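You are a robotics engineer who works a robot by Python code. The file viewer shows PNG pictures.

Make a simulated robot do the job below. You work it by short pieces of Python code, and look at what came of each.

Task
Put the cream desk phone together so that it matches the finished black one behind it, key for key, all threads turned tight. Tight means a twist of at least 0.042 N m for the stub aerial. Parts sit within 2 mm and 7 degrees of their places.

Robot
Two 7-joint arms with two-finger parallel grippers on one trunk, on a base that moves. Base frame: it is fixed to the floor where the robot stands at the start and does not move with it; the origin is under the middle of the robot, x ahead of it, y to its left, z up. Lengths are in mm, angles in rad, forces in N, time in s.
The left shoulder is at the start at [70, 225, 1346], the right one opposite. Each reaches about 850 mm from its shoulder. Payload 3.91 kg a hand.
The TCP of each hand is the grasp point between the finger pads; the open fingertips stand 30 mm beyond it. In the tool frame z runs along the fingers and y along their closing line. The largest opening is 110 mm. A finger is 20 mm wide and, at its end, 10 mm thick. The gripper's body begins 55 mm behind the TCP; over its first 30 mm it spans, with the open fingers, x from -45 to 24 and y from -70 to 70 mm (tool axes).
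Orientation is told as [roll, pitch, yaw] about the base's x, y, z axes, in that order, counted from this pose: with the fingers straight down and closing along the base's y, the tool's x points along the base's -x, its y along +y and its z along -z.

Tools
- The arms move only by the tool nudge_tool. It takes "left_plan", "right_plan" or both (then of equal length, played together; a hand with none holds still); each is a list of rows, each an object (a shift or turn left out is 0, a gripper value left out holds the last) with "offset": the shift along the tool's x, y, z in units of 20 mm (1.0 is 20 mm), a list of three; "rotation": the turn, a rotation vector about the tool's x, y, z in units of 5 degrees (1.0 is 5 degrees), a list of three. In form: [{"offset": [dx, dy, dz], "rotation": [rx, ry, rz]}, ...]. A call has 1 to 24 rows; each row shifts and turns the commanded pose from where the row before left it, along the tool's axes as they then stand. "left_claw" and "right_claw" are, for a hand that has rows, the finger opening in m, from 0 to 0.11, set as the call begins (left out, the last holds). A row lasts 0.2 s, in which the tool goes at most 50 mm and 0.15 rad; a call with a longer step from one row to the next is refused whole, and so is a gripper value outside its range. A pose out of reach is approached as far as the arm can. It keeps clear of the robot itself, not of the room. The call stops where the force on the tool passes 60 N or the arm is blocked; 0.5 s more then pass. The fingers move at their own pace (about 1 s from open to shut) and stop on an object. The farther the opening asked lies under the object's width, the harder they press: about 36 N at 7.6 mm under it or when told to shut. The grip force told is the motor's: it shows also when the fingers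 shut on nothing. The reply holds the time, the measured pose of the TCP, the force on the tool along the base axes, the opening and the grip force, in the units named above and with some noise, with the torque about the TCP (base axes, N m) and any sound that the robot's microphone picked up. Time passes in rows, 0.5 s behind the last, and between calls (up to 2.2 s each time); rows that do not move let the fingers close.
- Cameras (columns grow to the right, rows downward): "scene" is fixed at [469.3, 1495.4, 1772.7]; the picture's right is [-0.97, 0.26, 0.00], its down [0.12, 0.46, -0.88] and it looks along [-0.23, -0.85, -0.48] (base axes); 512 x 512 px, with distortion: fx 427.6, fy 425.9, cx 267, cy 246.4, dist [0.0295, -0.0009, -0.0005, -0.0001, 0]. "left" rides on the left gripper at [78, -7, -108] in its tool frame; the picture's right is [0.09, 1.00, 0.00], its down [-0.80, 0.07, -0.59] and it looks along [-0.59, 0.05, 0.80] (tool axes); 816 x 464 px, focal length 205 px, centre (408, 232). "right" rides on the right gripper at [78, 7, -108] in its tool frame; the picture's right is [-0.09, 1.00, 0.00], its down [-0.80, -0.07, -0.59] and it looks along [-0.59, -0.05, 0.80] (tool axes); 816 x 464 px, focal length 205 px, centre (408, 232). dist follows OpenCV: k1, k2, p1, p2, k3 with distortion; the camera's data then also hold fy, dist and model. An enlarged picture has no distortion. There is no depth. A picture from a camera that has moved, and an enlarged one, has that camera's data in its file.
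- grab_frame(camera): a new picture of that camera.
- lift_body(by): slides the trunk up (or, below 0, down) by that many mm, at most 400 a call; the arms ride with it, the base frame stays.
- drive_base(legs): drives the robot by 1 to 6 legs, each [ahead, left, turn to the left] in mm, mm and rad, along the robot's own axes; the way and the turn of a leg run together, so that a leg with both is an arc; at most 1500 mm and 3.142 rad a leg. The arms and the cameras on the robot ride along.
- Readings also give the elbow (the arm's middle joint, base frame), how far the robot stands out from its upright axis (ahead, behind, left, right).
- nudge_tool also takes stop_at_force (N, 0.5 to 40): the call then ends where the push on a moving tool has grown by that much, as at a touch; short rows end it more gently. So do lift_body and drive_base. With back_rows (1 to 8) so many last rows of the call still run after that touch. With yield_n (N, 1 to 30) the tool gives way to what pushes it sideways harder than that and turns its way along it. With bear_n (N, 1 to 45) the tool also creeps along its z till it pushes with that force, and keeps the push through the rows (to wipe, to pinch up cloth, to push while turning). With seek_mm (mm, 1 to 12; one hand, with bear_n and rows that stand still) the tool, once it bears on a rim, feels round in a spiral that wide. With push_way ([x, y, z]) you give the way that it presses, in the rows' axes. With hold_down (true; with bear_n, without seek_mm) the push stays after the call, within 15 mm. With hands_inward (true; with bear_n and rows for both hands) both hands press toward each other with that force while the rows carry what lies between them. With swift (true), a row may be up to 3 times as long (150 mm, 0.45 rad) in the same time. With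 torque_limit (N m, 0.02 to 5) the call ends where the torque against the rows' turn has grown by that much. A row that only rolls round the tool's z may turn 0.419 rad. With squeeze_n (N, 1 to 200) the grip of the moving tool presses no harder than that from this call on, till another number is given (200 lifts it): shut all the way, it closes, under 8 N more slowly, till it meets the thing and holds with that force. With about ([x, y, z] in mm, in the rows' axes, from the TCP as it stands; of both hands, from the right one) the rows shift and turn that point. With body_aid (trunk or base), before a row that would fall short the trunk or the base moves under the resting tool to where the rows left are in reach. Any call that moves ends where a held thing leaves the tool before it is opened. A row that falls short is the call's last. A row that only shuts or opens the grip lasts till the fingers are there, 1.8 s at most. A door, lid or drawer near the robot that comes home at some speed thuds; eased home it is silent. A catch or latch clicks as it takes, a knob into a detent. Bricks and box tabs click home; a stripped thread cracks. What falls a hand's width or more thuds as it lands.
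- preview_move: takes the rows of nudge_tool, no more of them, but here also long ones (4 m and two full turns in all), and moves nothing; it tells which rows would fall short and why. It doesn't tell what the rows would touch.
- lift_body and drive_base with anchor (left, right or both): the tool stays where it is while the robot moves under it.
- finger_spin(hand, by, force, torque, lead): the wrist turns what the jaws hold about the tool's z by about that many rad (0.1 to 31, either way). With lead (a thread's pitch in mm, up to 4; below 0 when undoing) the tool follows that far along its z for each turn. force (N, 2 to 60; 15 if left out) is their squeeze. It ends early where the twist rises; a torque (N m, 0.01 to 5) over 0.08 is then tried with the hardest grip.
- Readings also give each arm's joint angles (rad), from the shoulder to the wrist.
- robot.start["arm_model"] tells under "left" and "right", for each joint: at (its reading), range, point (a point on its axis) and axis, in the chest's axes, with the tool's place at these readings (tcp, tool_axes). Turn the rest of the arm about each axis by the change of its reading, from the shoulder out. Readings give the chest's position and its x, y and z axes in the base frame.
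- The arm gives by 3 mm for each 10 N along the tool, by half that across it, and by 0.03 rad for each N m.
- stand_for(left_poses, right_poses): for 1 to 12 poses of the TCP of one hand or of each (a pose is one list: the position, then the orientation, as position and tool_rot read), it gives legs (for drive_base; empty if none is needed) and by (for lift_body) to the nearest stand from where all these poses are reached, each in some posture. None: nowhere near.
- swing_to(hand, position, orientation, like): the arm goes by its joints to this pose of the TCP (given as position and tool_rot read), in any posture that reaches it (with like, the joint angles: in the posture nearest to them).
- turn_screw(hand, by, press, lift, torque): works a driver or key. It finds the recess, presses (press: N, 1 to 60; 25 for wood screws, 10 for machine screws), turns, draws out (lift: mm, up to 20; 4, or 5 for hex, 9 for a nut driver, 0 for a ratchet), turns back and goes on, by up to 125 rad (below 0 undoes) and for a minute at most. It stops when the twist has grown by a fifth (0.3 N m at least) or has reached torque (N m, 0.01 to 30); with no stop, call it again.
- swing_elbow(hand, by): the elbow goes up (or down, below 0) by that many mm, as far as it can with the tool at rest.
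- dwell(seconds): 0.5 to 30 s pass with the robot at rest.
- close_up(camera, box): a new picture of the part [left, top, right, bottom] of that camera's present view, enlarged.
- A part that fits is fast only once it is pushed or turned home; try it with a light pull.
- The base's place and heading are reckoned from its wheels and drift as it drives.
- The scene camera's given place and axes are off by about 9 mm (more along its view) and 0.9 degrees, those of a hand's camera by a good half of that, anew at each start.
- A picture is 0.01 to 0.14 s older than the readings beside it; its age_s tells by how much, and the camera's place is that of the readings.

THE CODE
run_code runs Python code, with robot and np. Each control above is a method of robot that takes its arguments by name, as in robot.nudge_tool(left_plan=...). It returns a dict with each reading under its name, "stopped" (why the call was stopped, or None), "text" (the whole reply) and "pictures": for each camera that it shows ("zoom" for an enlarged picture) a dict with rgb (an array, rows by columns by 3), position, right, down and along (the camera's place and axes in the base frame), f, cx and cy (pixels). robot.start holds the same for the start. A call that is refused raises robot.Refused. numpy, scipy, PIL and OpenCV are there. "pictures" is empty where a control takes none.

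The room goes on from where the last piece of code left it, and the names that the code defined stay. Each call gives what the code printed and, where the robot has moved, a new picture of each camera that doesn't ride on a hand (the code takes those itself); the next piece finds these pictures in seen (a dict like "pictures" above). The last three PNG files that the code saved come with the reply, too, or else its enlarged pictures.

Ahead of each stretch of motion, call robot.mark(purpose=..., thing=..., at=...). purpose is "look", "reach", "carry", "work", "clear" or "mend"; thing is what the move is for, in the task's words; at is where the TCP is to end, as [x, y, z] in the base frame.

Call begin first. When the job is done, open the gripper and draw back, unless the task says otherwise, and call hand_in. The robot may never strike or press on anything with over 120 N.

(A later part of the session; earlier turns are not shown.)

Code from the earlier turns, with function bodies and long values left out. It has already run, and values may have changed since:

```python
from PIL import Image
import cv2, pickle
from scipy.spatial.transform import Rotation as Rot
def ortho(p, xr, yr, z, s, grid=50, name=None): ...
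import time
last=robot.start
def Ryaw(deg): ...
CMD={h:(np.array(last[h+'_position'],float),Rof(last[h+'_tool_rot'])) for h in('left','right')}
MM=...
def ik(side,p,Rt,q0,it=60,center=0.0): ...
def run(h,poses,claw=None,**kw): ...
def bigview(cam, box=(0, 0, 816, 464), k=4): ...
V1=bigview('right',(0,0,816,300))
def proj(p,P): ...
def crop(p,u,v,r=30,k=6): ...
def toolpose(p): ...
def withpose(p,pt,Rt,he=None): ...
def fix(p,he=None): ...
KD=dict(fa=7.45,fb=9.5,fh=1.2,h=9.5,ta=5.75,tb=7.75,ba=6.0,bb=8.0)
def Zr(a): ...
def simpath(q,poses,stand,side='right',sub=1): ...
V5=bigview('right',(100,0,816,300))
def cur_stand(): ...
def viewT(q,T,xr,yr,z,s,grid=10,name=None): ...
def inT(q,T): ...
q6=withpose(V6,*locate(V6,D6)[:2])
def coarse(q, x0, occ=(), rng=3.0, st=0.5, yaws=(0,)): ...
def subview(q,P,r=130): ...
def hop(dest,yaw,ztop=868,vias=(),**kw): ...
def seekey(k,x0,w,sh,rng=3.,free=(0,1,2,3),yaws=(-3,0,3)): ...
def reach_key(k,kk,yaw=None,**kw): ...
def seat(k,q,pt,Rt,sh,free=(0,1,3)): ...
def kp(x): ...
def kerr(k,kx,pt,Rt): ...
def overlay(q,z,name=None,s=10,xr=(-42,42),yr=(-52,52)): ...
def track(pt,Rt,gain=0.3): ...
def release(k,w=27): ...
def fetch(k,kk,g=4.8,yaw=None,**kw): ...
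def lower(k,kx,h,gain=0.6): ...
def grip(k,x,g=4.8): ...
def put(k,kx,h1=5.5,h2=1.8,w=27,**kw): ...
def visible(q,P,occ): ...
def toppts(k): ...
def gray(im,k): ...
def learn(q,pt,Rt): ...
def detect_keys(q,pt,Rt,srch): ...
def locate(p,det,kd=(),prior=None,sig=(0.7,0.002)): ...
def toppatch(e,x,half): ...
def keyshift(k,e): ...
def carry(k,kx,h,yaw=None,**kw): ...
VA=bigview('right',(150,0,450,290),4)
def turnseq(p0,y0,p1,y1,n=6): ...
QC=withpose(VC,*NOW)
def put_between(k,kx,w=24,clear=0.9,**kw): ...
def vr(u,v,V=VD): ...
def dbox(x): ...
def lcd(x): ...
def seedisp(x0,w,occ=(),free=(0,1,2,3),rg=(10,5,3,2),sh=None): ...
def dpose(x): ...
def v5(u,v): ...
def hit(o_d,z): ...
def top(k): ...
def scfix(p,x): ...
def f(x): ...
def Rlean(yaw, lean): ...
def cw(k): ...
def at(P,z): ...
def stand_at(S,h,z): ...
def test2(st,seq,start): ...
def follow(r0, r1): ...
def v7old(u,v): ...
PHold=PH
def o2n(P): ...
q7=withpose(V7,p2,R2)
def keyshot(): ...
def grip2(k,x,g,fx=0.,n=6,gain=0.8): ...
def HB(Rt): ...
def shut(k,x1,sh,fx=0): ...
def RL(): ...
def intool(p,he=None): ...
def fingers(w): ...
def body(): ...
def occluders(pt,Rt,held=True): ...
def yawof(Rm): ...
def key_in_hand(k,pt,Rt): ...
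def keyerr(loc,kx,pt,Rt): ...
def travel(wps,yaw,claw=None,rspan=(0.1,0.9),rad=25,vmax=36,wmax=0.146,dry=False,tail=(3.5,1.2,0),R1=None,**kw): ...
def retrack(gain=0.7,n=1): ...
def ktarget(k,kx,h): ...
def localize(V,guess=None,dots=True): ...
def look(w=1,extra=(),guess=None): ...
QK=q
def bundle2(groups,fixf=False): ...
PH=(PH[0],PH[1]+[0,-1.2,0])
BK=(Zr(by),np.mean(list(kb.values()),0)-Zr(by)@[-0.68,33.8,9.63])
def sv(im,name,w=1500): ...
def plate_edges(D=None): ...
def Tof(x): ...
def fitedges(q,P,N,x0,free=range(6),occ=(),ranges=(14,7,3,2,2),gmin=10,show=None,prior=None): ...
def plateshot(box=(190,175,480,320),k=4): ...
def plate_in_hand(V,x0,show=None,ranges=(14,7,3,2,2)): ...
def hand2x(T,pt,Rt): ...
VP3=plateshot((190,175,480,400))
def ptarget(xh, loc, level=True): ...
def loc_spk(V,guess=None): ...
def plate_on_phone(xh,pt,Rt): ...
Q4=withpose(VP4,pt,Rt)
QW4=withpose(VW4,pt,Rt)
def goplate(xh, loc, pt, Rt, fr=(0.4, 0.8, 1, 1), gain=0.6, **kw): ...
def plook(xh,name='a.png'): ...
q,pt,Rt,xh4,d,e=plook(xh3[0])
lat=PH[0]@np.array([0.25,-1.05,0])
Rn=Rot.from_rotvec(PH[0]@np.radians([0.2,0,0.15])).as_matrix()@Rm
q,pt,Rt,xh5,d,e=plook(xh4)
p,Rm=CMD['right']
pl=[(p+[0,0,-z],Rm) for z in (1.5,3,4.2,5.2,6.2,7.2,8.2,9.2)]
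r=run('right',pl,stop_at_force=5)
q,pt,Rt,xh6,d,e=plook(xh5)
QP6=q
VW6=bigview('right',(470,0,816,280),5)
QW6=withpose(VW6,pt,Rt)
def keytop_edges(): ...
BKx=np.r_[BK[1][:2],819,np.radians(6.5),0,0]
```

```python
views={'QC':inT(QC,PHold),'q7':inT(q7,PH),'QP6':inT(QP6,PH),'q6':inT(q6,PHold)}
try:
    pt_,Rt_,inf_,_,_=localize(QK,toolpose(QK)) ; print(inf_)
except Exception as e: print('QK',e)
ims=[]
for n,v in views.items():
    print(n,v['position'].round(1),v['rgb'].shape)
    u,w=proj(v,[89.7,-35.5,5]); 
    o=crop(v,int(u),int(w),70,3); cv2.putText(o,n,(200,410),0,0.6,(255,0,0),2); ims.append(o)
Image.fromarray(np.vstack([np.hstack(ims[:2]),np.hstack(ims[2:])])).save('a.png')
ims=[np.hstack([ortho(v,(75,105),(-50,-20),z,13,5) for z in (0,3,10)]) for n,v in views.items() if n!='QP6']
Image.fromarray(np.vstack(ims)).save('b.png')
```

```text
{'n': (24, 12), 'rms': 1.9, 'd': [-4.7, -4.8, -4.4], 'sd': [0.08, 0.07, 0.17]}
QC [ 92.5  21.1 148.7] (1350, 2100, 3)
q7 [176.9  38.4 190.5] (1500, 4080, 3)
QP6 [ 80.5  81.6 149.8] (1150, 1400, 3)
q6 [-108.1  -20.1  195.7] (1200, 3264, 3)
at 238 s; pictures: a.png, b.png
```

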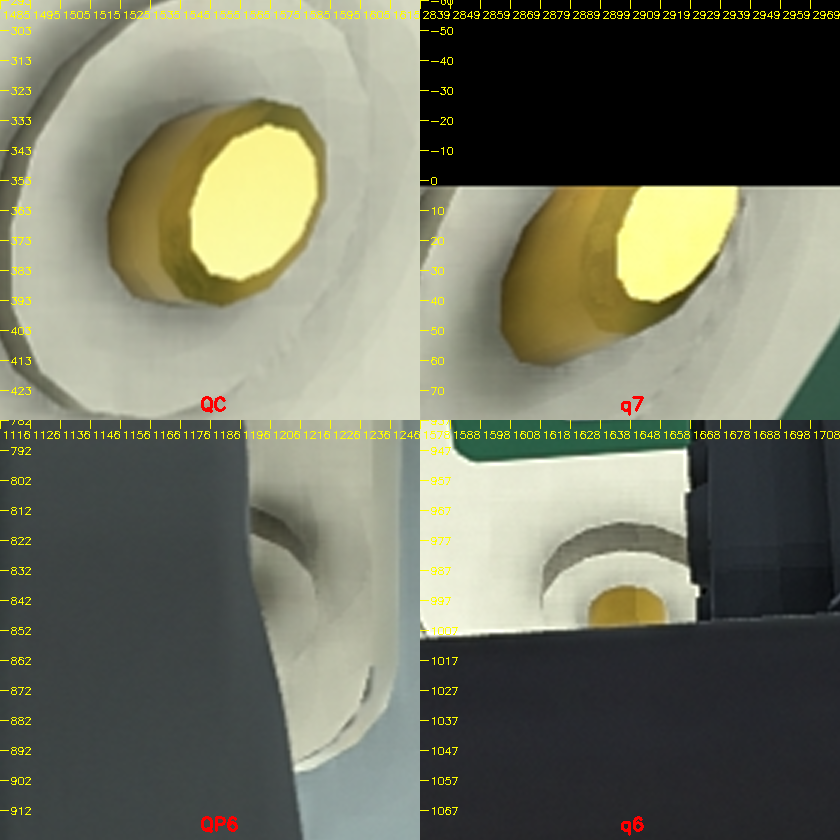

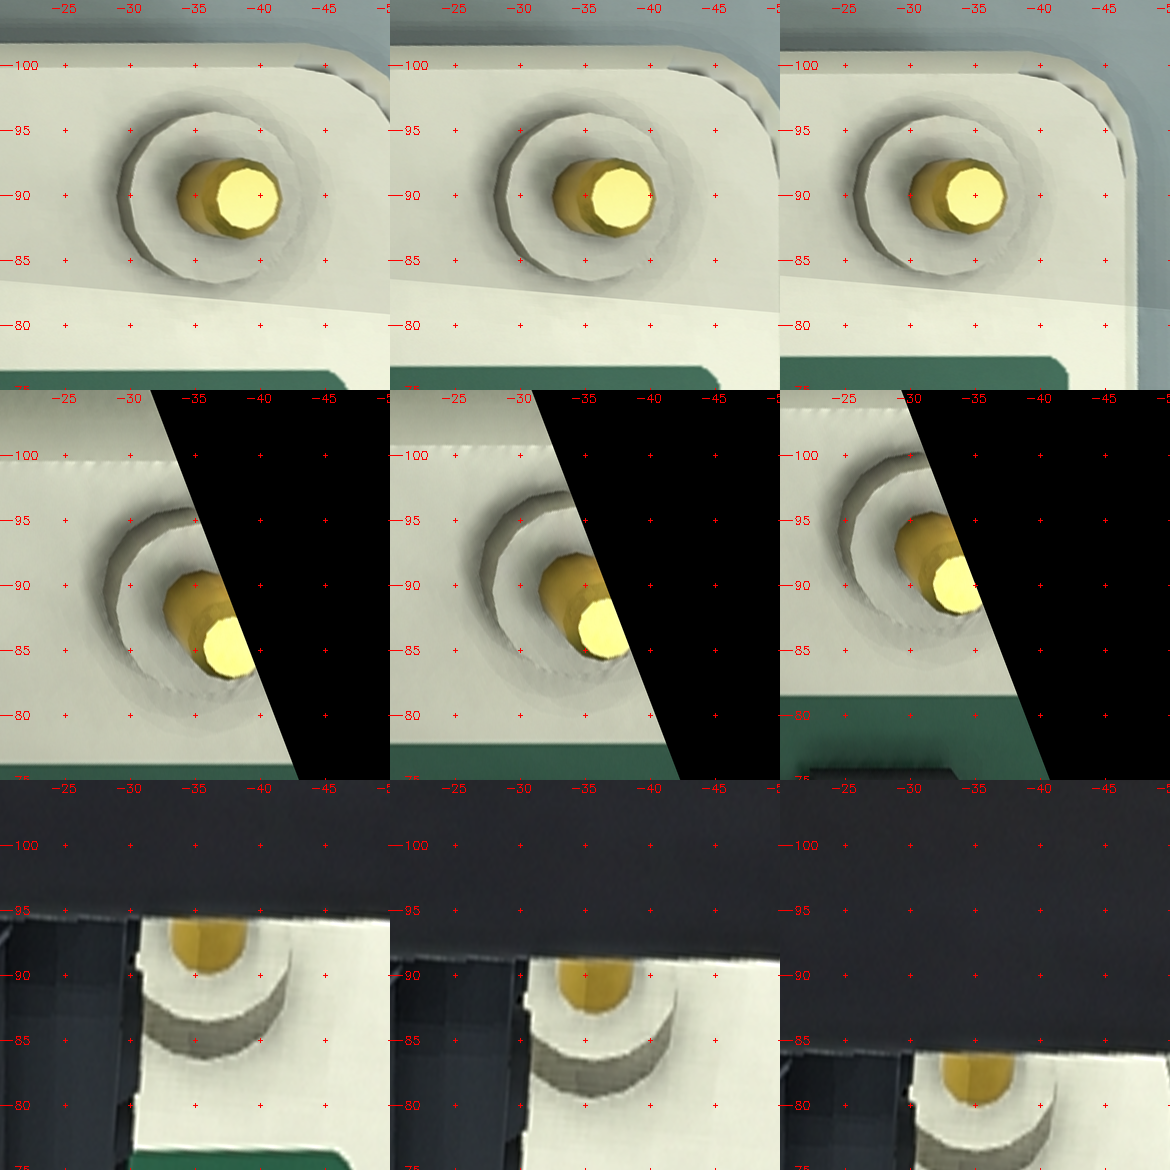

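```python
STUD=np.array([89.9,-35.5,0]); print('stud world',PH[0]@STUD+PH[1])
def sideview(q,base,zr=(-5,110),half=20,s=8,grid=10):
    d=np.array(base,float)-q['position']; d[2]=0; d/=np.linalg.norm(d); zz=-d; X=np.array([0,0,1.]); Y=np.cross(zz,X)
    return viewT(q,(np.stack([X,Y,zz],1),np.array(base,float)),zr,(-half,half),0,s,grid)
def oldview(q): 
    M_=PH[0]@PHold[0].T; return dict(q,position=M_@(q['position']-PHold[1])+PH[1],right=M_@q['right'],down=M_@q['down'],along=M_@q['along'])
AB=np.array([699.3,-320.6,782.])
vs=[fix(VP3),oldview(fix(V5)),oldview(fix(V1)),oldview(q6),oldview(fix(VA))]
ims=[np.clip(255*(sideview(v,AB)/255.)**0.6,0,255).astype(np.uint8) for v in vs]
Image.fromarray(np.hstack(ims)).save('a.png')
sv(V5['rgb'][::-1,::-1],'b.png',1700)
```

```text
stud world [ 596.14 -150.55  809.64]
at 238 s; pictures: a.png, b.png
```

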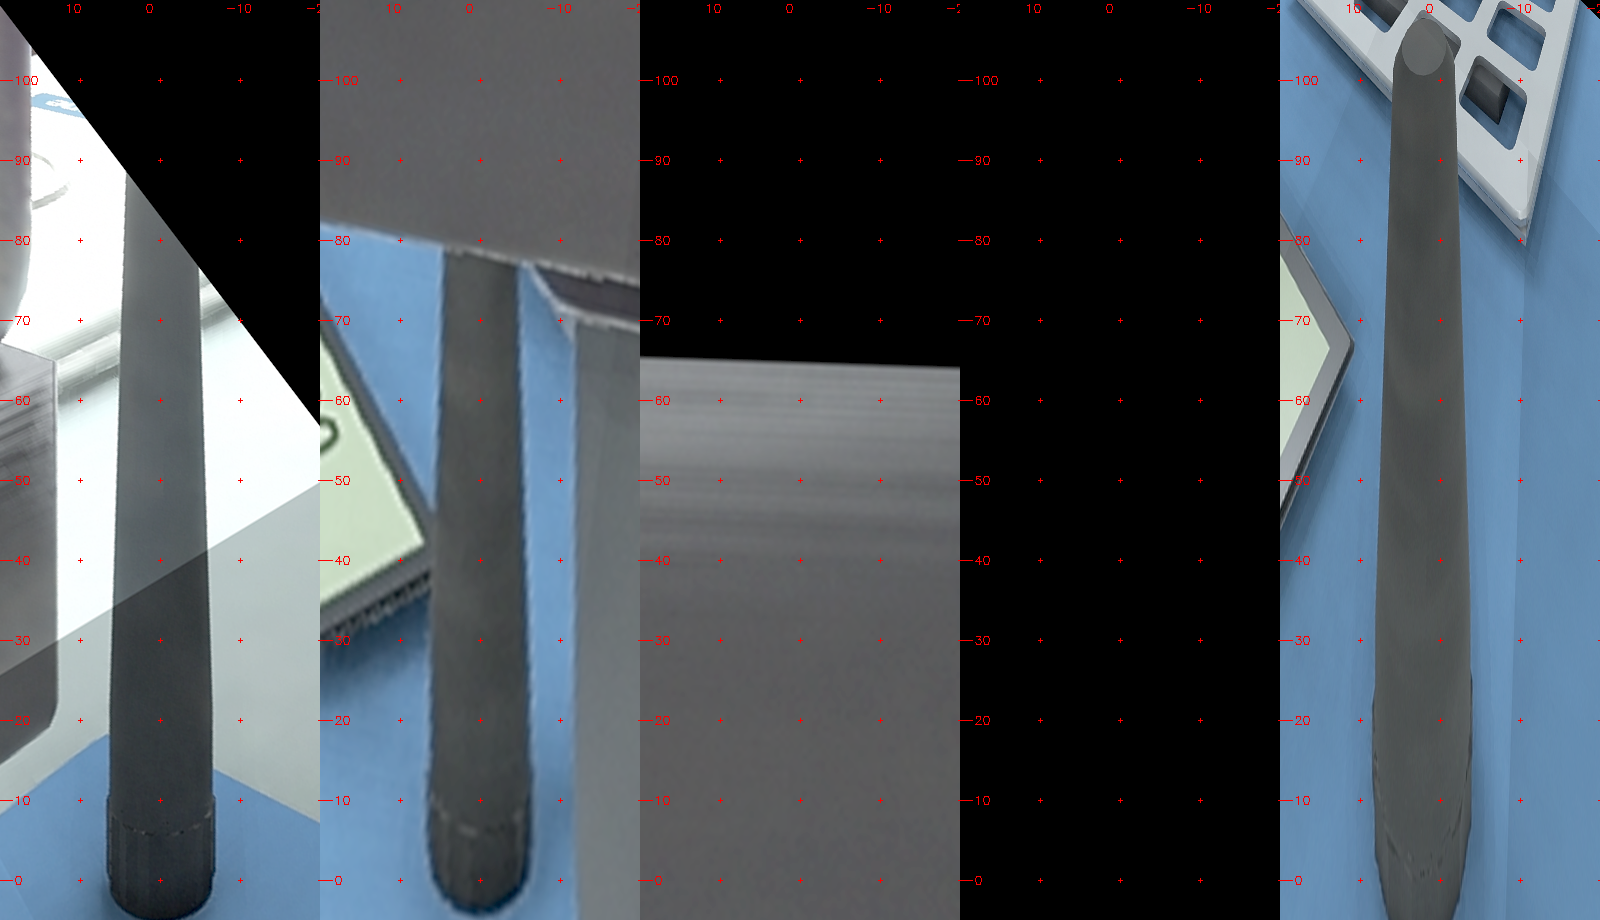

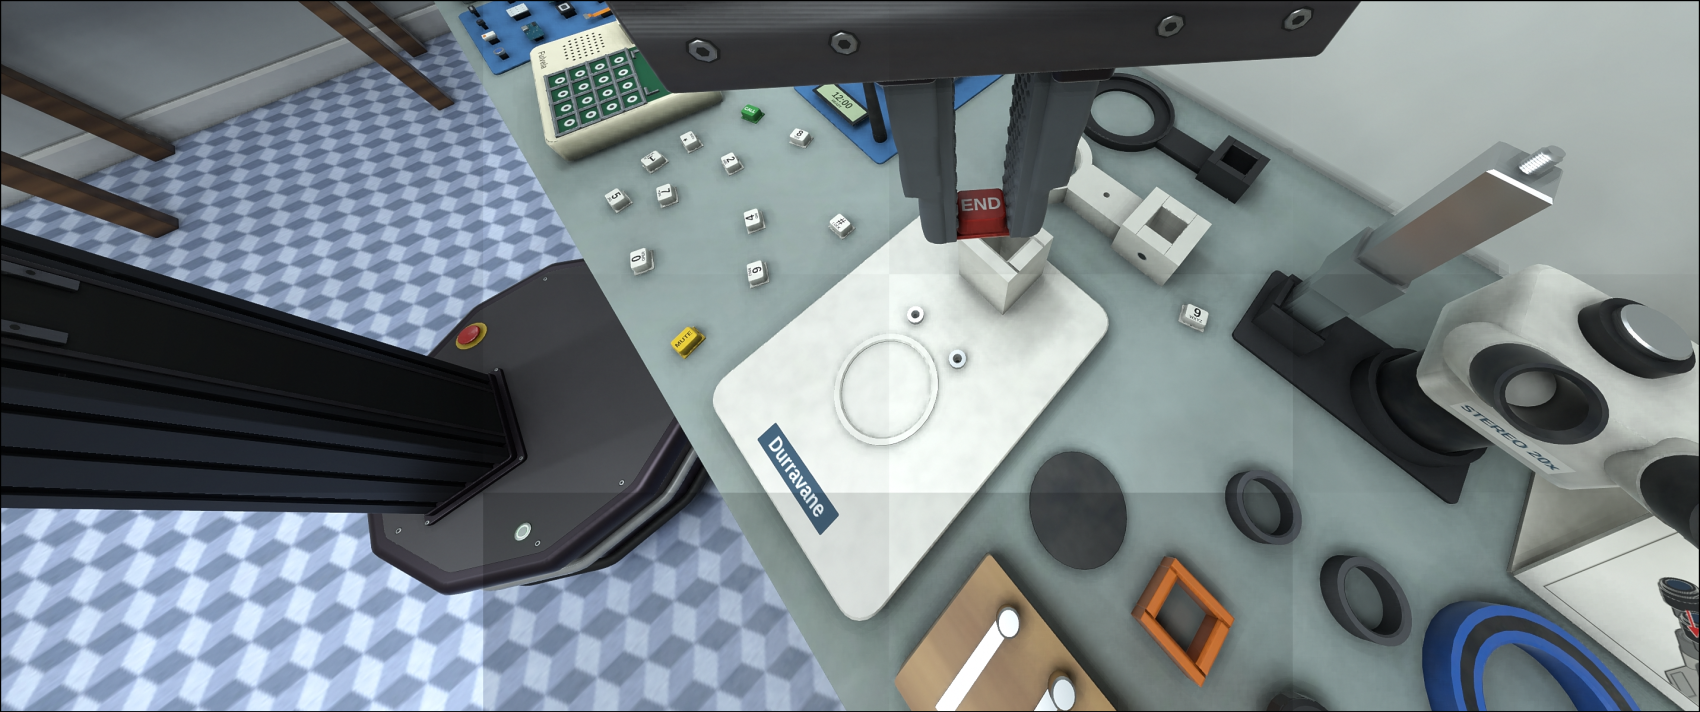

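```python
print(MM['right']['rg'].T)
qn=np.array(last['right_joint angles']); P0,R0_=CMD['right']; SW=PH[0]@STUD+PH[1]
def trial(seq,stand=None,q=None,P0=None,R0=None,verbose=True):
    stand=stand or cur_stand(); q=np.array(last['right_joint angles']) if q is None else q
    if P0 is None: P0,R0=CMD['right']
    rg=MM['right']['rg']
    for nm,P,Rn in seq:
        P=np.array(P,float); rv=Rot.from_matrix(Rn@R0.T).as_rotvec(); n=int(max(np.linalg.norm(P-P0)/25,np.linalg.norm(rv)/0.12,1))+1
        seg=[(P0+(P-P0)*f,Rot.from_rotvec(rv*f).as_matrix()@R0) for f in np.linspace(0,1,n+1)[1:]]
        Q=simpath(q,seg,stand); q=Q[-1,:7]; P0,R0=P,Rn
        mg=np.minimum(Q[:,:7]-rg[:,0],rg[:,1]-Q[:,:7]); i=Q[:,9].argmax(); cz_=Q[np.abs(Q[:,6])<0.6,5]
        if verbose: print('  %8s'%nm,Q[:,7].all(),'mg',mg.min().round(2),'j',mg.min(0).argmin()+1,'elb',Q[i,8:].round(),'q6@cam',cz_.min().round(2) if len(cz_) else '-','end',q)
    return q,P0,R0
for cz in (1360,1440):
    st_=cur_stand()[:3]+(cz,); print(cz)
    trial([('up',P0+[0,0,70],R0_),('overA',[699,-320,925],Ryaw(-20)),('A',[699,-320,857],Ryaw(-20)),('lift',[699,-320,910],Ryaw(-20)),('stud',SW+[0,0,90],Ryaw(60)),('turn',SW+[0,0,84],Ryaw(-20)),('turn',SW+[0,0,82],Ryaw(-100))],st_)
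```

```text
[[-1.15 -0.4  -2.57  0.03 -1.47 -2.01 -3.  ]
 [ 2.97  2.57  2.57  2.51  1.47  2.01  3.  ]]
1360
        up True mg 0.26 j 6 elb [ -24. -274. -281.] q6@cam - end [-0.27  0.44 -0.64  2.14  1.16 -1.75  1.74]
     overA True mg 0.2 j 6 elb [   5. -250. -292.] q6@cam -1.81 end [-0.27  0.07  0.4   1.97  0.75 -1.81 -0.31]
         A True mg 0.27 j 6 elb [  30. -206. -297.] q6@cam -1.74 end [-0.18 -0.09  0.5   1.78  0.74 -1.59 -0.44]
      lift True mg 0.24 j 6 elb [  22. -218. -297.] q6@cam -1.76 end [-0.25  0.04  0.41  1.93  0.77 -1.76 -0.35]
      stud True mg 0.26 j 6 elb [ -43. -222. -279.] q6@cam -1.75 end [-0.54  0.1  -0.13  2.16  0.36 -1.62 -0.79]
      turn True mg 0.36 j 4 elb [ -68. -252. -267.] q6@cam -1.64 end [-0.45  0.21 -0.3   2.1   0.91 -1.64  0.26]
      turn True mg 0.08 j 5 elb [ -43. -282. -273.] q6@cam -1.65 end [-0.32  0.33 -0.47  2.04  1.38 -1.71  1.38]
1440
        up True mg 0.15 j 2 elb [ -35. -147. -272.] q6@cam - end [-0.4  -0.04 -0.32  1.88  1.15 -1.39  1.29]
     overA True mg 0.23 j 2 elb [  -9. -179. -287.] q6@cam -1.54 end [-0.2  -0.15  0.64  1.79  0.11 -1.54  0.04]
         A True mg 0.25 j 2 elb [  28. -189. -296.] q6@cam -1.48 end [-0.15 -0.15  0.67  1.56  0.1  -1.36  0.03]
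      lift True mg 0.25 j 2 elb [  27. -189. -295.] q6@cam -1.5 end [-0.19 -0.15  0.65  1.74  0.11 -1.5   0.03]
      stud True mg 0.22 j 2 elb [ -15. -179. -286.] q6@cam -1.49 end [-0.51  0.04  0.02  1.91 -0.27 -1.4  -0.32]
      turn True mg 0.35 j 2 elb [ -60. -205. -272.] q6@cam -1.4 end [-0.5  -0.05 -0.07  1.89  0.41 -1.38  0.44]
      turn True mg 0.13 j 2 elb [ -25. -142. -274.] q6@cam -1.37 end [-0.39 -0.27 -0.01  1.81  1.03 -1.28  1.1 ]
at 238 s; pictures: none, as the robot has not moved
```

```python
HS=(Zr(np.radians(-83.3)),np.array([684,-90,804.5]))   # x toward the top end
ims=[viewT(v,HS,(-90,100),(-35,35),0,6,10) for v in (QW4,QW6,q7)]
Image.fromarray(np.hstack(ims)).save('a.png')
vv={'Q4':inT(Q4,PH),'QC':inT(QC,PHold),'q7':inT(q7,PH),'q6':inT(q6,PHold)}
ims=[np.vstack([ortho(v,(35,85),(44,112),z,6,5) for z in (0,20,26)]) for v in vv.values()]
Image.fromarray(np.hstack(ims)).save('b.png')
```

```text
at 238 s; pictures: a.png, b.png
```

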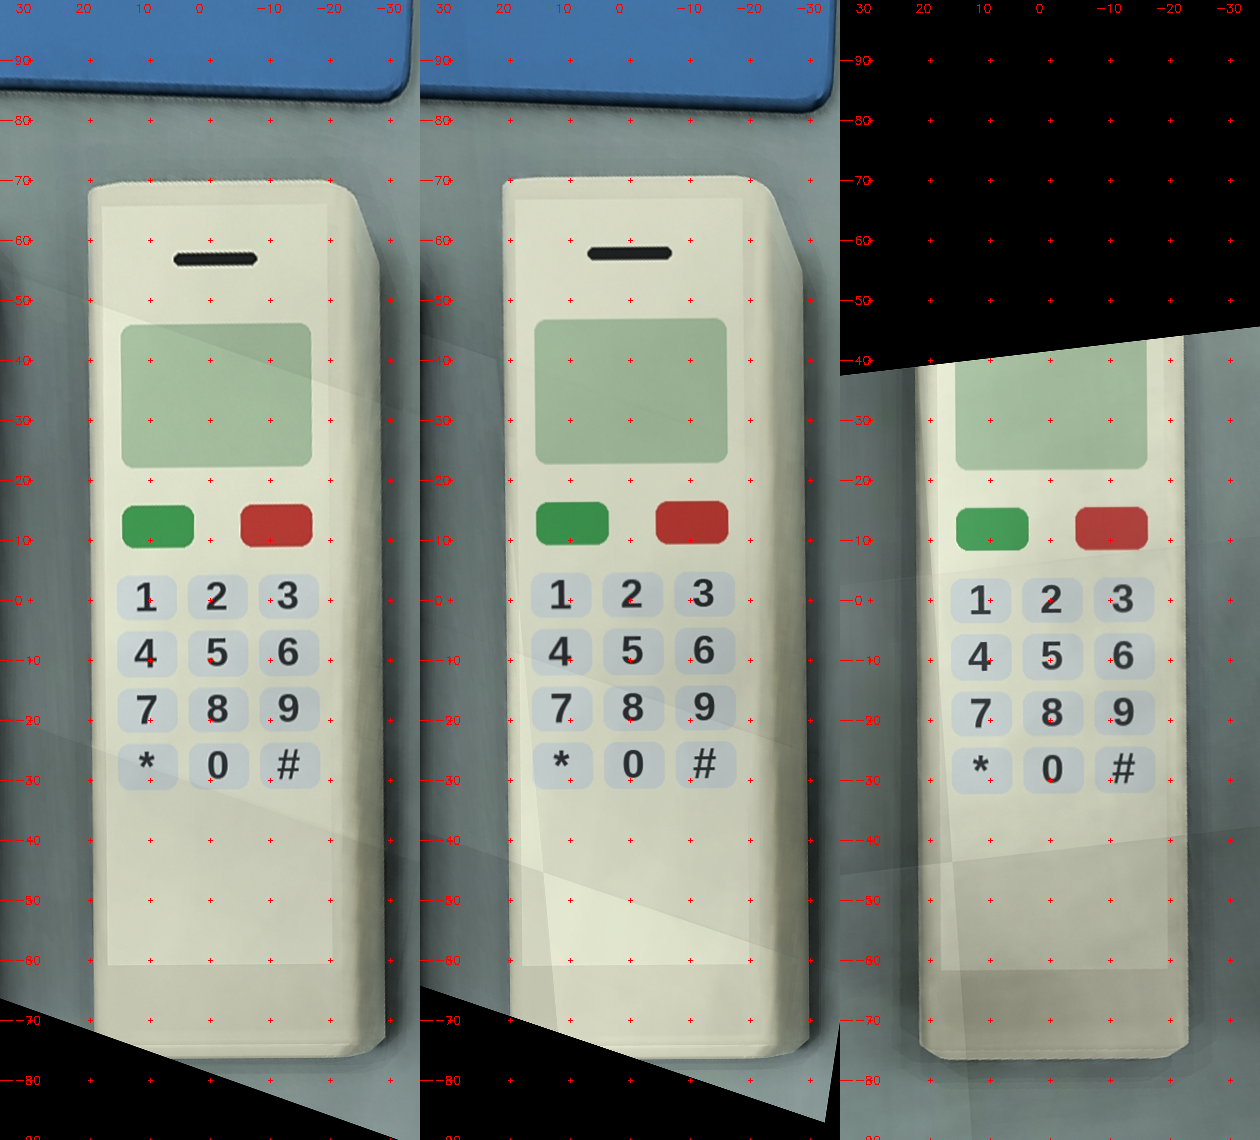

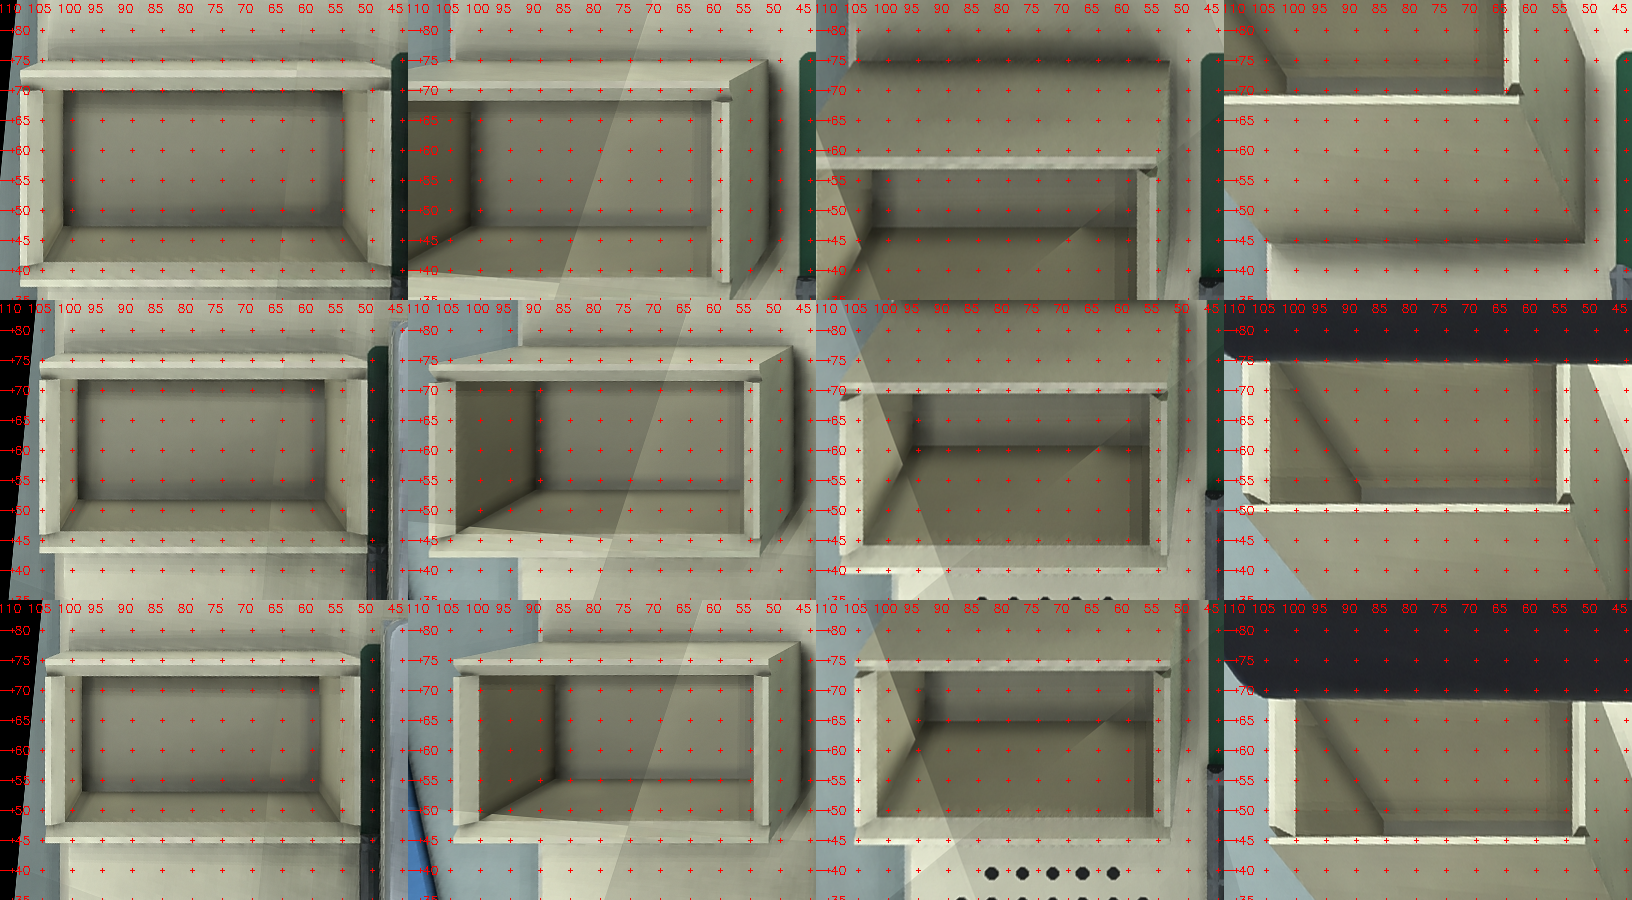

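```python
CRA=np.array([59.9,78.0,0]); HSD=dict(L=147.5,W=44.8,T=23.0)
HS=(Zr(np.radians(-83.15)),HS[0]@np.array([-3,-0.4,0])+HS[1])     # origin: middle of the face
def hs_final(h=0):   # handset frame standing in the cradle
    Rl=np.array([[0,0,-1],[0,1,0],[1,0,0.]])
    return PH[0]@Rl, PH[0]@(CRA+[-HSD['T']/2,0,HSD['L']/2+h])+PH[1]
def hs_grip(al,x=28):
    a=np.radians(al); z=-23.5+2+30*np.cos(a)+10*np.sin(a)
    return np.array([x,0,z]),Rlean(0,-al)
def hs_tool(T,g): return T[0]@g[0]+T[1],T[0]@g[1]
for al in (40,50):
  g=hs_grip(al); pg,Rg=hs_tool(HS,g); pf,Rf_=hs_tool(hs_final(),g); print(al,pg,pf,Rf_[:,2])
  for cz in (1360,1440):
    st_=cur_stand()[:3]+(cz,); print(cz)
    qa,Pa,Ra=trial([('overA',[699,-320,925],Ryaw(-20)),('A',[699,-320,857],Ryaw(-20)),('lift',[699,-320,910],Ryaw(-20)),('stud',SW+[0,0,90],Ryaw(0)),('turn',SW+[0,0,84],Ryaw(-60))],st_,P0=CMD['right'][0]+[0,0,cz-1360],R0=CMD['right'][1],verbose=False)
    trial([('up',SW+[0,0,150],Ra),('pre',pg+[0,-20,100],Rg),('grip',pg,Rg),('lift',pg+[0,0,120],Rg),('over',pf+[0,0,45],Rf_),('in',pf,Rf_),('back',pf-Rf_[:,2]*60+[0,0,20],Rf_)],st_,qa,Pa,Ra)
```

```text
40 [ 686.59 -114.87  812.41] [561.93 -31.59 911.39] [ 0.76 -0.1  -0.64]
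1360
        up True mg 0.19 j 6 elb [ -56. -281. -268.] q6@cam - end [-0.47  0.31 -0.27  2.3   0.65 -1.82  1.25]
       pre True mg 0.0 j 2 elb [ 100. -116. -278.] q6@cam -1.97 end [ 0.06 -0.4   0.62  1.81  0.9  -1.97  0.41]
      grip False mg 0.0 j 2 elb [ 107. -116. -278.] q6@cam -1.92 end [ 0.36 -0.4   0.98  1.35  1.29 -1.64 -0.23]
      lift False mg 0.0 j 6 elb [ 149. -124. -271.] q6@cam -2.01 end [ 0.01 -0.33  0.45  1.84  1.07 -2.01  0.41]
      over False mg 0.0 j 6 elb [  55. -129. -285.] q6@cam -1.95 end [ 1.    0.42 -2.19  2.08  0.42 -2.01  2.13]
        in True mg 0.04 j 6 elb [ 288. -320. -177.] q6@cam - end [ 0.94  0.38 -2.23  1.94  0.43 -1.93  2.16]
      back False mg 0.0 j 6 elb [ 289. -312. -179.] q6@cam - end [ 0.88  0.36 -2.09  2.11  0.22 -2.01  2.27]
1440
        up True mg 0.37 j 2 elb [ -55. -210. -274.] q6@cam - end [-0.48  0.13 -0.24  2.07  0.78 -1.58  0.99]
       pre False mg 0.0 j 2 elb [  12. -112. -274.] q6@cam -1.77 end [ 0.24 -0.4   0.85  1.48  1.14 -1.77 -0.01]
      grip False mg 0.0 j 2 elb [ 166. -121. -264.] q6@cam -1.68 end [ 0.57 -0.36  1.48  1.06  0.9  -1.3  -0.17]
      lift False mg 0.0 j 2 elb [ 192. -122. -253.] q6@cam -1.9 end [ 0.17 -0.32  0.61  1.48  1.47 -1.9  -0.14]
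      over False mg 0.0 j 2 elb [ -21. -108. -264.] q6@cam -1.79 end [-0.37  0.02 -0.96  1.67  1.47 -0.41  0.13]
        in True mg 0.05 j 5 elb [ -22. -209. -286.] q6@cam -0.41 end [-0.34  0.01 -0.93  1.49  1.38 -0.4   0.29]
      back True mg 0.0 j 5 elb [ -67. -186. -266.] q6@cam -0.38 end [-0.5  -0.07 -0.97  1.7   1.47 -0.25  0.08]
50 [ 686.59 -114.87  809.94] [564.37 -31.91 911.39] [ 0.64 -0.08 -0.77]
1360
        up True mg 0.19 j 6 elb [ -56. -281. -268.] q6@cam - end [-0.47  0.31 -0.27  2.3   0.65 -1.82  1.25]
       pre False mg 0.0 j 2 elb [  99. -117. -279.] q6@cam -2.01 end [ 0.17 -0.4   0.83  1.73  0.83 -2.01  0.32]
      grip False mg 0.0 j 2 elb [ 132. -119. -274.] q6@cam -2.01 end [ 0.38 -0.4   1.11  1.3   1.03 -1.77 -0.09]
      lift False mg 0.0 j 2 elb [ 119. -118. -276.] q6@cam -2.01 end [ 0.13 -0.4   0.72  1.79  0.88 -2.01  0.37]
      over False mg 0.0 j 2 elb [  46. -112. -278.] q6@cam -2.01 end [ 0.88  0.57 -2.01  2.14  0.48 -1.89  1.92]
        in True mg 0.16 j 6 elb [ 256. -359. -187.] q6@cam - end [ 0.82  0.53 -2.05  2.01  0.49 -1.8   1.96]
      back False mg 0.0 j 6 elb [ 273. -344. -179.] q6@cam - end [ 0.89  0.48 -2.04  2.19  0.44 -2.01  2.02]
1440
        up True mg 0.37 j 2 elb [ -55. -210. -274.] q6@cam - end [-0.48  0.13 -0.24  2.07  0.78 -1.58  0.99]
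       pre False mg 0.0 j 2 elb [  14. -111. -274.] q6@cam -1.91 end [ 0.29 -0.35  0.97  1.36  1.11 -1.91 -0.09]
      grip True mg 0.06 j 2 elb [ 177. -138. -265.] q6@cam -1.82 end [ 0.57 -0.23  1.54  0.88  0.89 -1.42 -0.21]
      lift True mg 0.03 j 6 elb [ 147. -134. -275.] q6@cam -1.98 end [ 0.24 -0.35  0.81  1.41  1.26 -1.98 -0.11]
      over False mg 0.0 j 2 elb [ -32. -108. -259.] q6@cam -1.91 end [-0.35  0.04 -0.92  1.76  1.47 -0.62  0.04]
        in True mg 0.06 j 5 elb [ -21. -220. -287.] q6@cam -0.62 end [-0.33  0.05 -0.9   1.61  1.34 -0.62  0.22]
      back True mg 0.0 j 5 elb [ -64. -186. -268.] q6@cam -0.61 end [-0.49 -0.07 -0.92  1.84  1.47 -0.45 -0.06]
at 238 s; pictures: none, as the robot has not moved
```

```python
RG=MM['right']['rg']
def tochest(stand,P,Rt):
    bx,by,hd,cz=stand; M=Zr(-hd); return M@(np.array(P)-[bx,by,cz])-[4,0,0],M@Rt
def allsol(stand,P,Rt,n=40,seed=0):
    rng=np.random.default_rng(seed); p_,R_=tochest(stand,P,Rt); out=[]
    for i in range(n):
        q,ok,Pj=ik('right',p_,R_,RG[:,0]+(0.1+0.8*rng.random(7))*(RG[:,1]-RG[:,0]),50)
        if ok and all(np.abs(q-o[0]).max()>0.12 for o in out): out.append((q,Pj[3]))
    return out
def score(Q):
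    if not Q[:,7].all(): return -1
    mg=np.minimum(Q[:,:7]-RG[:,0],RG[:,1]-Q[:,:7]).min()
    cam=np.maximum(Q[:,5]+1.68,np.abs(Q[:,6])-0.6).min(); cam2=np.maximum(1.68-Q[:,5],2.54-np.abs(Q[:,6])).min()
    elb=np.maximum((-185-Q[:,9])/250,(Q[:,8]-230)/250).min()
    return min(mg,cam+0.1,cam2+0.1,elb+0.1)
def segs(P0,R0,seq,step=40,astep=0.2):
    out=[]
    for P,Rn in seq:
        P=np.array(P,float); rv=Rot.from_matrix(Rn@R0.T).as_rotvec(); n=int(max(np.linalg.norm(P-P0)/step,np.linalg.norm(rv)/astep,0))+1
        out+=[(P0+(P-P0)*f,Rot.from_rotvec(rv*f).as_matrix()@R0) for f in np.linspace(0,1,n+1)[1:]]; P0,R0=P,Rn
    return out
FL=Rot.from_rotvec([0,0,np.pi]).as_matrix()
t0=time.time(); RES=[]
for flip in (0,1):
  for al in (35,45,55):
    g=hs_grip(al); g=(g[0],g[1]@FL) if flip else g
    pg,Rg=hs_tool(HS,g); pf,Rf_=hs_tool(hs_final(),g)
    for cz in (1360,1440):
        st_=cur_stand()[:3]+(cz,); pre=pg+[0,-20,70]; best=(-2,None,None)
        sq=segs(pre,Rg,[(pg,Rg),(pg+[0,0,100],Rg),(pf+[0,0,45],Rf_),(pf,Rf_),(pf-Rf_[:,2]*50+[0,0,20],Rf_)])
        for q0_,e_ in allsol(st_,pre,Rg,24):
            if e_[1]>-185: continue
            Q=simpath(q0_,sq,st_); s_=score(Q)
            if s_>best[0]: best=(s_,q0_,Q)
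        print(flip,al,cz,round(best[0],2),best[1],None if best[2] is None else best[2][-4,:7],round(time.time()-t0)); RES.append((flip,al,cz,best))
```

```text
0 35 1360 -1 [ 1.55  1.12 -2.57  1.82 -0.09  0.17 -2.24] [ 1.39 -0.4  -2.57  1.79 -1.47 -0.36 -1.39] 1
0 35 1440 -1 [ 1.27  0.92 -2.53  1.55  0.13  0.2  -2.17] [ 1.08 -0.4  -2.57  1.43 -1.47 -0.61 -1.57] 2
0 45 1360 -1 [ 1.45  1.14 -2.57  1.74  0.11  0.33 -2.26] [ 1.52 -0.4  -2.52  1.92 -1.47 -0.43 -1.54] 3
0 45 1440 -1 [ 1.17  0.9  -2.55  1.43  0.38  0.35 -2.13] [ 1.22 -0.4  -2.57  1.62 -1.47 -0.62 -1.69] 4
0 55 1360 0.0 [ 1.31  1.11 -2.54  1.62  0.37  0.49 -2.21] [ 1.56 -0.22 -2.4   2.   -1.43 -0.53 -1.76] 4
0 55 1440 0.0 [ 1.03  0.84 -2.57  1.25  0.7   0.48 -1.99] [ 1.26 -0.13 -2.43  1.72 -1.41 -0.75 -1.95] 5
1 35 1360 -1 [ 1.55  1.12 -2.57  1.82 -0.09  0.17  0.9 ] [ 1.39 -0.4  -2.57  1.79 -1.47 -0.36  1.75] 6
1 35 1440 0.01 [-0.14  0.41  0.12  1.38 -1.24 -0.47 -0.2 ] [ 0.77  0.34 -2.11  1.71 -0.05 -1.87 -0.58] 7
1 45 1360 -1 [ 1.45  1.14 -2.57  1.74  0.11  0.33  0.88] [ 1.52 -0.4  -2.52  1.92 -1.47 -0.43  1.6 ] 7
1 45 1440 0.14 [-0.12  0.5   0.03  1.26 -1.21 -0.17 -0.24] [ 0.71  0.47 -1.95  1.81 -0.07 -1.73 -0.69] 8
1 55 1360 0.0 [ 1.31  1.1  -2.55  1.62  0.37  0.49  0.94] [ 1.56 -0.22 -2.4   2.   -1.43 -0.53  1.38] 9
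1 55 1440 0.17 [-0.06  0.51  0.01  1.07 -1.26  0.04 -0.36] [ 0.54  0.59 -1.65  1.87 -0.25 -1.6  -0.74] 9
at 238 s; pictures: none, as the robot has not moved
```

```python
np.set_printoptions(precision=2,suppress=True,linewidth=170)
for al in (35,50):
    g=hs_grip(al); pg,Rg=hs_tool(HS,g); pf,Rf_=hs_tool(hs_final(),g); st_=cur_stand()[:3]+(1440,)
    for nm,(P_,R_) in dict(pick=(pg,Rg),lift=(pg+[0,0,100],Rg),over=(pf+[0,0,45],Rf_),place=(pf,Rf_)).items():
        S_=sorted(allsol(st_,P_,R_,80),key=lambda o:o[1][1]); print(al,nm)
        for q_,e_ in S_[::max(1,len(S_)//9)]: print('    ',q_,e_.round())
```

```text
35 pick
     [ 0.48  0.86 -1.4   1.23 -0.39  0.2  -2.7 ] [ 166. -436. -184.]
     [ 0.79  0.84 -1.96  1.25 -0.09  0.25 -2.4 ] [ 213. -434. -154.]
     [ 0.89  0.81 -2.15  1.25  0.03  0.26 -2.29] [ 230. -427. -145.]
     [ 0.29  0.8  -1.04  1.2  -0.58  0.12 -2.9 ] [ 138. -427. -207.]
     [ 0.2   0.76 -0.86  1.18 -0.67  0.07 -3.  ] [ 124. -418. -220.]
     [ 0.99  0.75 -2.36  1.25  0.17  0.24 -2.15] [ 250. -416. -136.]
     [ 1.05  0.69 -2.51  1.24  0.27  0.23 -2.05] [ 265. -405. -131.]
     [ 0.04  0.58 -0.4   1.12 -0.89 -0.14  3.  ] [  94. -380. -254.]
     [-0.02  0.41 -0.09  1.08 -1.02 -0.34  2.79] [  80. -341. -275.]
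     [ 1.07 -0.    2.57  1.08  1.04 -0.39 -1.1 ] [ 322. -232. -156.]
     [ 0.02 -0.04  0.65  1.05 -1.1  -0.96  2.21] [  89. -224. -299.]
     [ 0.97 -0.16  2.24  1.05  1.11 -0.64 -0.87] [ 305. -191. -178.]
     [ 0.09 -0.19  0.9   1.1  -0.97 -1.17  1.92] [ 105. -180. -294.]
     [ 0.88 -0.25  2.02  1.04  1.12 -0.82 -0.71] [ 287. -167. -194.]
     [ 0.8  -0.3   1.85  1.05  1.1  -0.94 -0.58] [ 271. -152. -207.]
     [ 0.15 -0.31  1.04  1.16 -0.76 -1.29  1.62] [ 119. -149. -286.]
     [ 0.63 -0.39  1.54  1.1   0.97 -1.17 -0.27] [ 235. -127. -229.]
35 lift
     [ 0.87  1.12 -1.78  1.65 -0.32  0.13 -2.44] [ 177. -483.  -98.]
     [ 0.53  1.11 -1.33  1.63 -0.49  0.08 -2.58] [ 146. -483. -125.]
     [ 0.96  1.11 -1.91  1.65 -0.27  0.13 -2.41] [ 186. -482.  -91.]
     [ 1.17  1.06 -2.2   1.65 -0.14  0.15 -2.31] [ 210. -475.  -73.]
     [ 0.23  1.04 -0.91  1.61 -0.67  0.01 -2.71] [ 116. -473. -156.]
     [ 1.27  1.01 -2.37  1.65 -0.05  0.16 -2.24] [ 226. -469.  -62.]
     [ 1.38  0.94 -2.55  1.65  0.06  0.15 -2.15] [ 246. -457.  -50.]
     [ 0.03  0.92 -0.57  1.59 -0.84 -0.08 -2.85] [  89. -454. -189.]
     [-0.09  0.75 -0.29  1.55 -1.01 -0.21 -2.99] [  65. -422. -224.]
     [-0.13  0.31  0.22  1.47 -1.36 -0.61  3.  ] [  49. -318. -284.]
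     [ 1.39 -0.06  2.57  1.52  1.15 -0.35 -1.3 ] [ 358. -216.  -68.]
     [ 1.32 -0.17  2.41  1.5   1.26 -0.47 -1.21] [ 350. -185.  -88.]
     [ 1.21 -0.28  2.21  1.47  1.37 -0.62 -1.12] [ 335. -155. -114.]
     [ 0.26 -0.4   0.75  1.44  1.47 -1.68 -0.23] [ 153. -119. -268.]
35 over
     [ 0.67  0.41 -1.9   1.78 -0.42 -1.93  2.75] [ 238. -324. -224.]
     [ 0.52  0.4  -1.67  1.73 -0.85 -1.98  3.  ] [ 204. -322. -246.]
     [ 0.84  0.34 -2.18  1.79  0.14 -1.91  2.42] [ 272. -308. -200.]
     [ 0.91  0.27 -2.33  1.77  0.47 -1.93  2.22] [ 289. -289. -189.]
     [ 0.95  0.2  -2.44  1.75  0.73 -1.96  2.07] [ 299. -268. -183.]
     [-0.37  0.   -0.97  1.61  1.47 -0.3   0.17] [ -33. -207. -283.]
     [-0.54 -0.14 -0.76  1.66  1.26 -0.11  0.08] [ -73. -167. -260.]
     [-0.64 -0.25 -0.64  1.69  1.11  0.    0.01] [ -92. -137. -241.]
     [-0.74 -0.4  -0.51  1.72  0.91  0.12 -0.1 ] [-105.  -96. -212.]
35 place
     [ 0.65  0.33 -1.94  1.6  -0.5  -1.84  2.89] [ 236. -302. -233.]
     [ 0.68  0.33 -1.99  1.61 -0.38 -1.83  2.81] [ 242. -302. -229.]
     [ 0.61  0.33 -1.87  1.58 -0.67 -1.85  3.  ] [ 228. -301. -239.]
     [ 0.49  0.3  -1.68  1.51 -1.08 -1.92 -3.  ] [ 203. -292. -257.]
     [ 0.78  0.28 -2.23  1.62  0.21 -1.82  2.41] [ 264. -290. -215.]
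     [ 0.8   0.25 -2.3   1.61  0.4  -1.83  2.29] [ 269. -282. -212.]
     [ 0.4   0.26 -1.53  1.44 -1.35 -2.01 -2.84] [ 181. -281. -270.]
     [ 0.83  0.2  -2.39  1.58  0.65 -1.85  2.12] [ 275. -269. -210.]
     [ 0.85  0.08 -2.56  1.5   1.1  -1.93  1.82] [ 281. -235. -208.]
     [-0.27  0.03 -1.04  1.4   1.47 -0.38  0.37] [  -5. -214. -291.]
     [-0.49 -0.15 -0.72  1.48  1.21 -0.09  0.22] [ -58. -164. -267.]
     [-0.61 -0.31 -0.52  1.52  1.    0.08  0.08] [ -80. -121. -242.]
     [-0.66 -0.4  -0.43  1.55  0.88  0.16  0.  ] [ -87.  -98. -227.]
50 pick
     [ 0.5   0.81 -1.57  1.04 -0.11  0.58 -2.61] [ 172. -426. -193.]
     [ 0.64  0.79 -1.88  1.04  0.16  0.57 -2.38] [ 194. -423. -182.]
     [ 0.33  0.77 -1.17  1.01 -0.43  0.53 -2.9 ] [ 147. -418. -212.]
     [ 0.78  0.72 -2.25  1.    0.47  0.52 -2.1 ] [ 222. -408. -176.]
     [ 0.17  0.63 -0.67  0.9  -0.82  0.36  3.  ] [ 124. -390. -242.]
     [ 0.11  0.45 -0.2   0.77 -1.1   0.06  2.66] [ 116. -350. -266.]
     [ 0.81  0.11  2.38  0.64  1.28 -0.63 -0.97] [ 271. -270. -213.]
     [ 0.21 -0.01  1.08  0.69 -1.22 -1.09  1.92] [ 137. -236. -291.]
     [ 0.65 -0.13  1.71  0.76  1.12 -1.26 -0.5 ] [ 247. -203. -238.]
     [ 0.59 -0.2   1.57  0.85  0.96 -1.39 -0.29] [ 232. -181. -246.]
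     [ 0.49 -0.31  1.47  1.    0.49 -1.5   0.19] [ 206. -151. -256.]
     [ 0.42 -0.33  1.48  1.04 -0.1  -1.52  0.71] [ 187. -144. -263.]
50 lift
     [ 0.65  1.11 -1.63  1.51 -0.15  0.42 -2.52] [ 156. -482. -120.]
     [ 0.56  1.11 -1.5   1.51 -0.21  0.42 -2.57] [ 147. -482. -126.]
     [ 0.78  1.1  -1.83  1.51 -0.05  0.43 -2.45] [ 170. -481. -110.]
     [ 0.3   1.07 -1.12  1.49 -0.41  0.38 -2.71] [ 121. -477. -148.]
     [ 0.98  1.06 -2.12  1.51  0.12  0.43 -2.34] [ 193. -476.  -97.]
     [ 0.16  1.02 -0.89  1.48 -0.54  0.35 -2.81] [ 106. -470. -164.]
     [ 1.15  0.98 -2.41  1.5   0.31  0.4  -2.2 ] [ 222. -464.  -85.]
     [ 1.21  0.93 -2.54  1.49  0.41  0.38 -2.13] [ 236. -456.  -80.]
     [-0.    0.9  -0.57  1.45 -0.76  0.27 -2.96] [  82. -452. -193.]
     [-0.13  0.56 -0.03  1.35 -1.18 -0.05  3.  ] [  53. -381. -254.]
     [ 1.21  0.1   2.57  1.26  1.43 -0.37 -1.39] [ 338. -263. -119.]
     [ 0.28 -0.28  0.82  1.25  1.47 -1.97 -0.33] [ 160. -153. -276.]
     [ 0.68 -0.36  1.97  1.27 -1.41 -1.95  1.74] [ 240. -133. -227.]
     [ 0.31 -0.37  0.94  1.34  1.21 -1.88 -0.15] [ 165. -130. -268.]
50 over
     [ 0.61  0.57 -1.75  1.91 -0.22 -1.71  2.43] [ 215. -367. -216.]
     [ 0.65  0.56 -1.81  1.92 -0.08 -1.71  2.34] [ 221. -366. -212.]
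     [ 0.55  0.56 -1.64  1.9  -0.46 -1.72  2.58] [ 203. -365. -225.]
     [ 0.68  0.56 -1.86  1.92  0.04 -1.71  2.26] [ 228. -365. -208.]
     [ 0.42  0.51 -1.43  1.86 -0.9  -1.76  2.86] [ 180. -352. -245.]
     [ 0.78  0.5  -2.07  1.9   0.52 -1.73  1.96] [ 250. -350. -199.]
     [ 0.35  0.47 -1.32  1.82 -1.13 -1.8   3.  ] [ 165. -340. -257.]
     [ 0.86  0.38 -2.25  1.84  1.   -1.78  1.66] [ 273. -320. -193.]
     [ 0.95  0.21 -2.46  1.76  1.47 -1.91  1.4 ] [ 299. -272. -182.]
     [-0.35  0.04 -0.92  1.76  1.47 -0.62  0.04] [ -24. -218. -286.]
     [-0.53 -0.15 -0.71  1.8   1.25 -0.43 -0.07] [ -69. -165. -262.]
     [ 1.34 -0.31 -2.53  1.76 -1.47 -0.62 -1.74] [ 337. -119.  -80.]
     [-0.7  -0.4  -0.51  1.85  0.99 -0.24 -0.23] [ -96.  -96. -219.]
50 place
     [ 0.64  0.5  -1.84  1.76 -0.21 -1.62  2.51] [ 224. -349. -221.]
     [ 0.61  0.49 -1.78  1.75 -0.42 -1.63  2.66] [ 220. -347. -225.]
     [ 0.68  0.48 -1.99  1.76  0.28 -1.62  2.15] [ 233. -345. -217.]
     [ 0.56  0.45 -1.64  1.7  -0.87 -1.64  3.  ] [ 212. -334. -236.]
     [ 0.5   0.39 -1.55  1.63 -1.23 -1.67 -3.  ] [ 205. -318. -248.]
     [ 0.7   0.37 -2.17  1.67  1.02 -1.65  1.59] [ 243. -317. -223.]
     [ 0.46  0.34 -1.47  1.58 -1.47 -1.71 -2.82] [ 196. -304. -257.]
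     [ 0.72  0.26 -2.28  1.58  1.47 -1.71  1.25] [ 249. -286. -228.]
     [-0.18  0.16 -1.1   1.58  1.47 -0.79  0.32] [  22. -251. -295.]
     [-0.51 -0.15 -0.65  1.65  1.14 -0.4   0.07] [ -63. -164. -265.]
     [ 1.15 -0.21 -2.49  1.58 -1.47 -0.79 -1.9 ] [ 325. -147. -131.]
     [-0.65 -0.4  -0.43  1.69  0.9  -0.21 -0.12] [ -84.  -98. -228.]
at 238 s; pictures: none, as the robot has not moved
```

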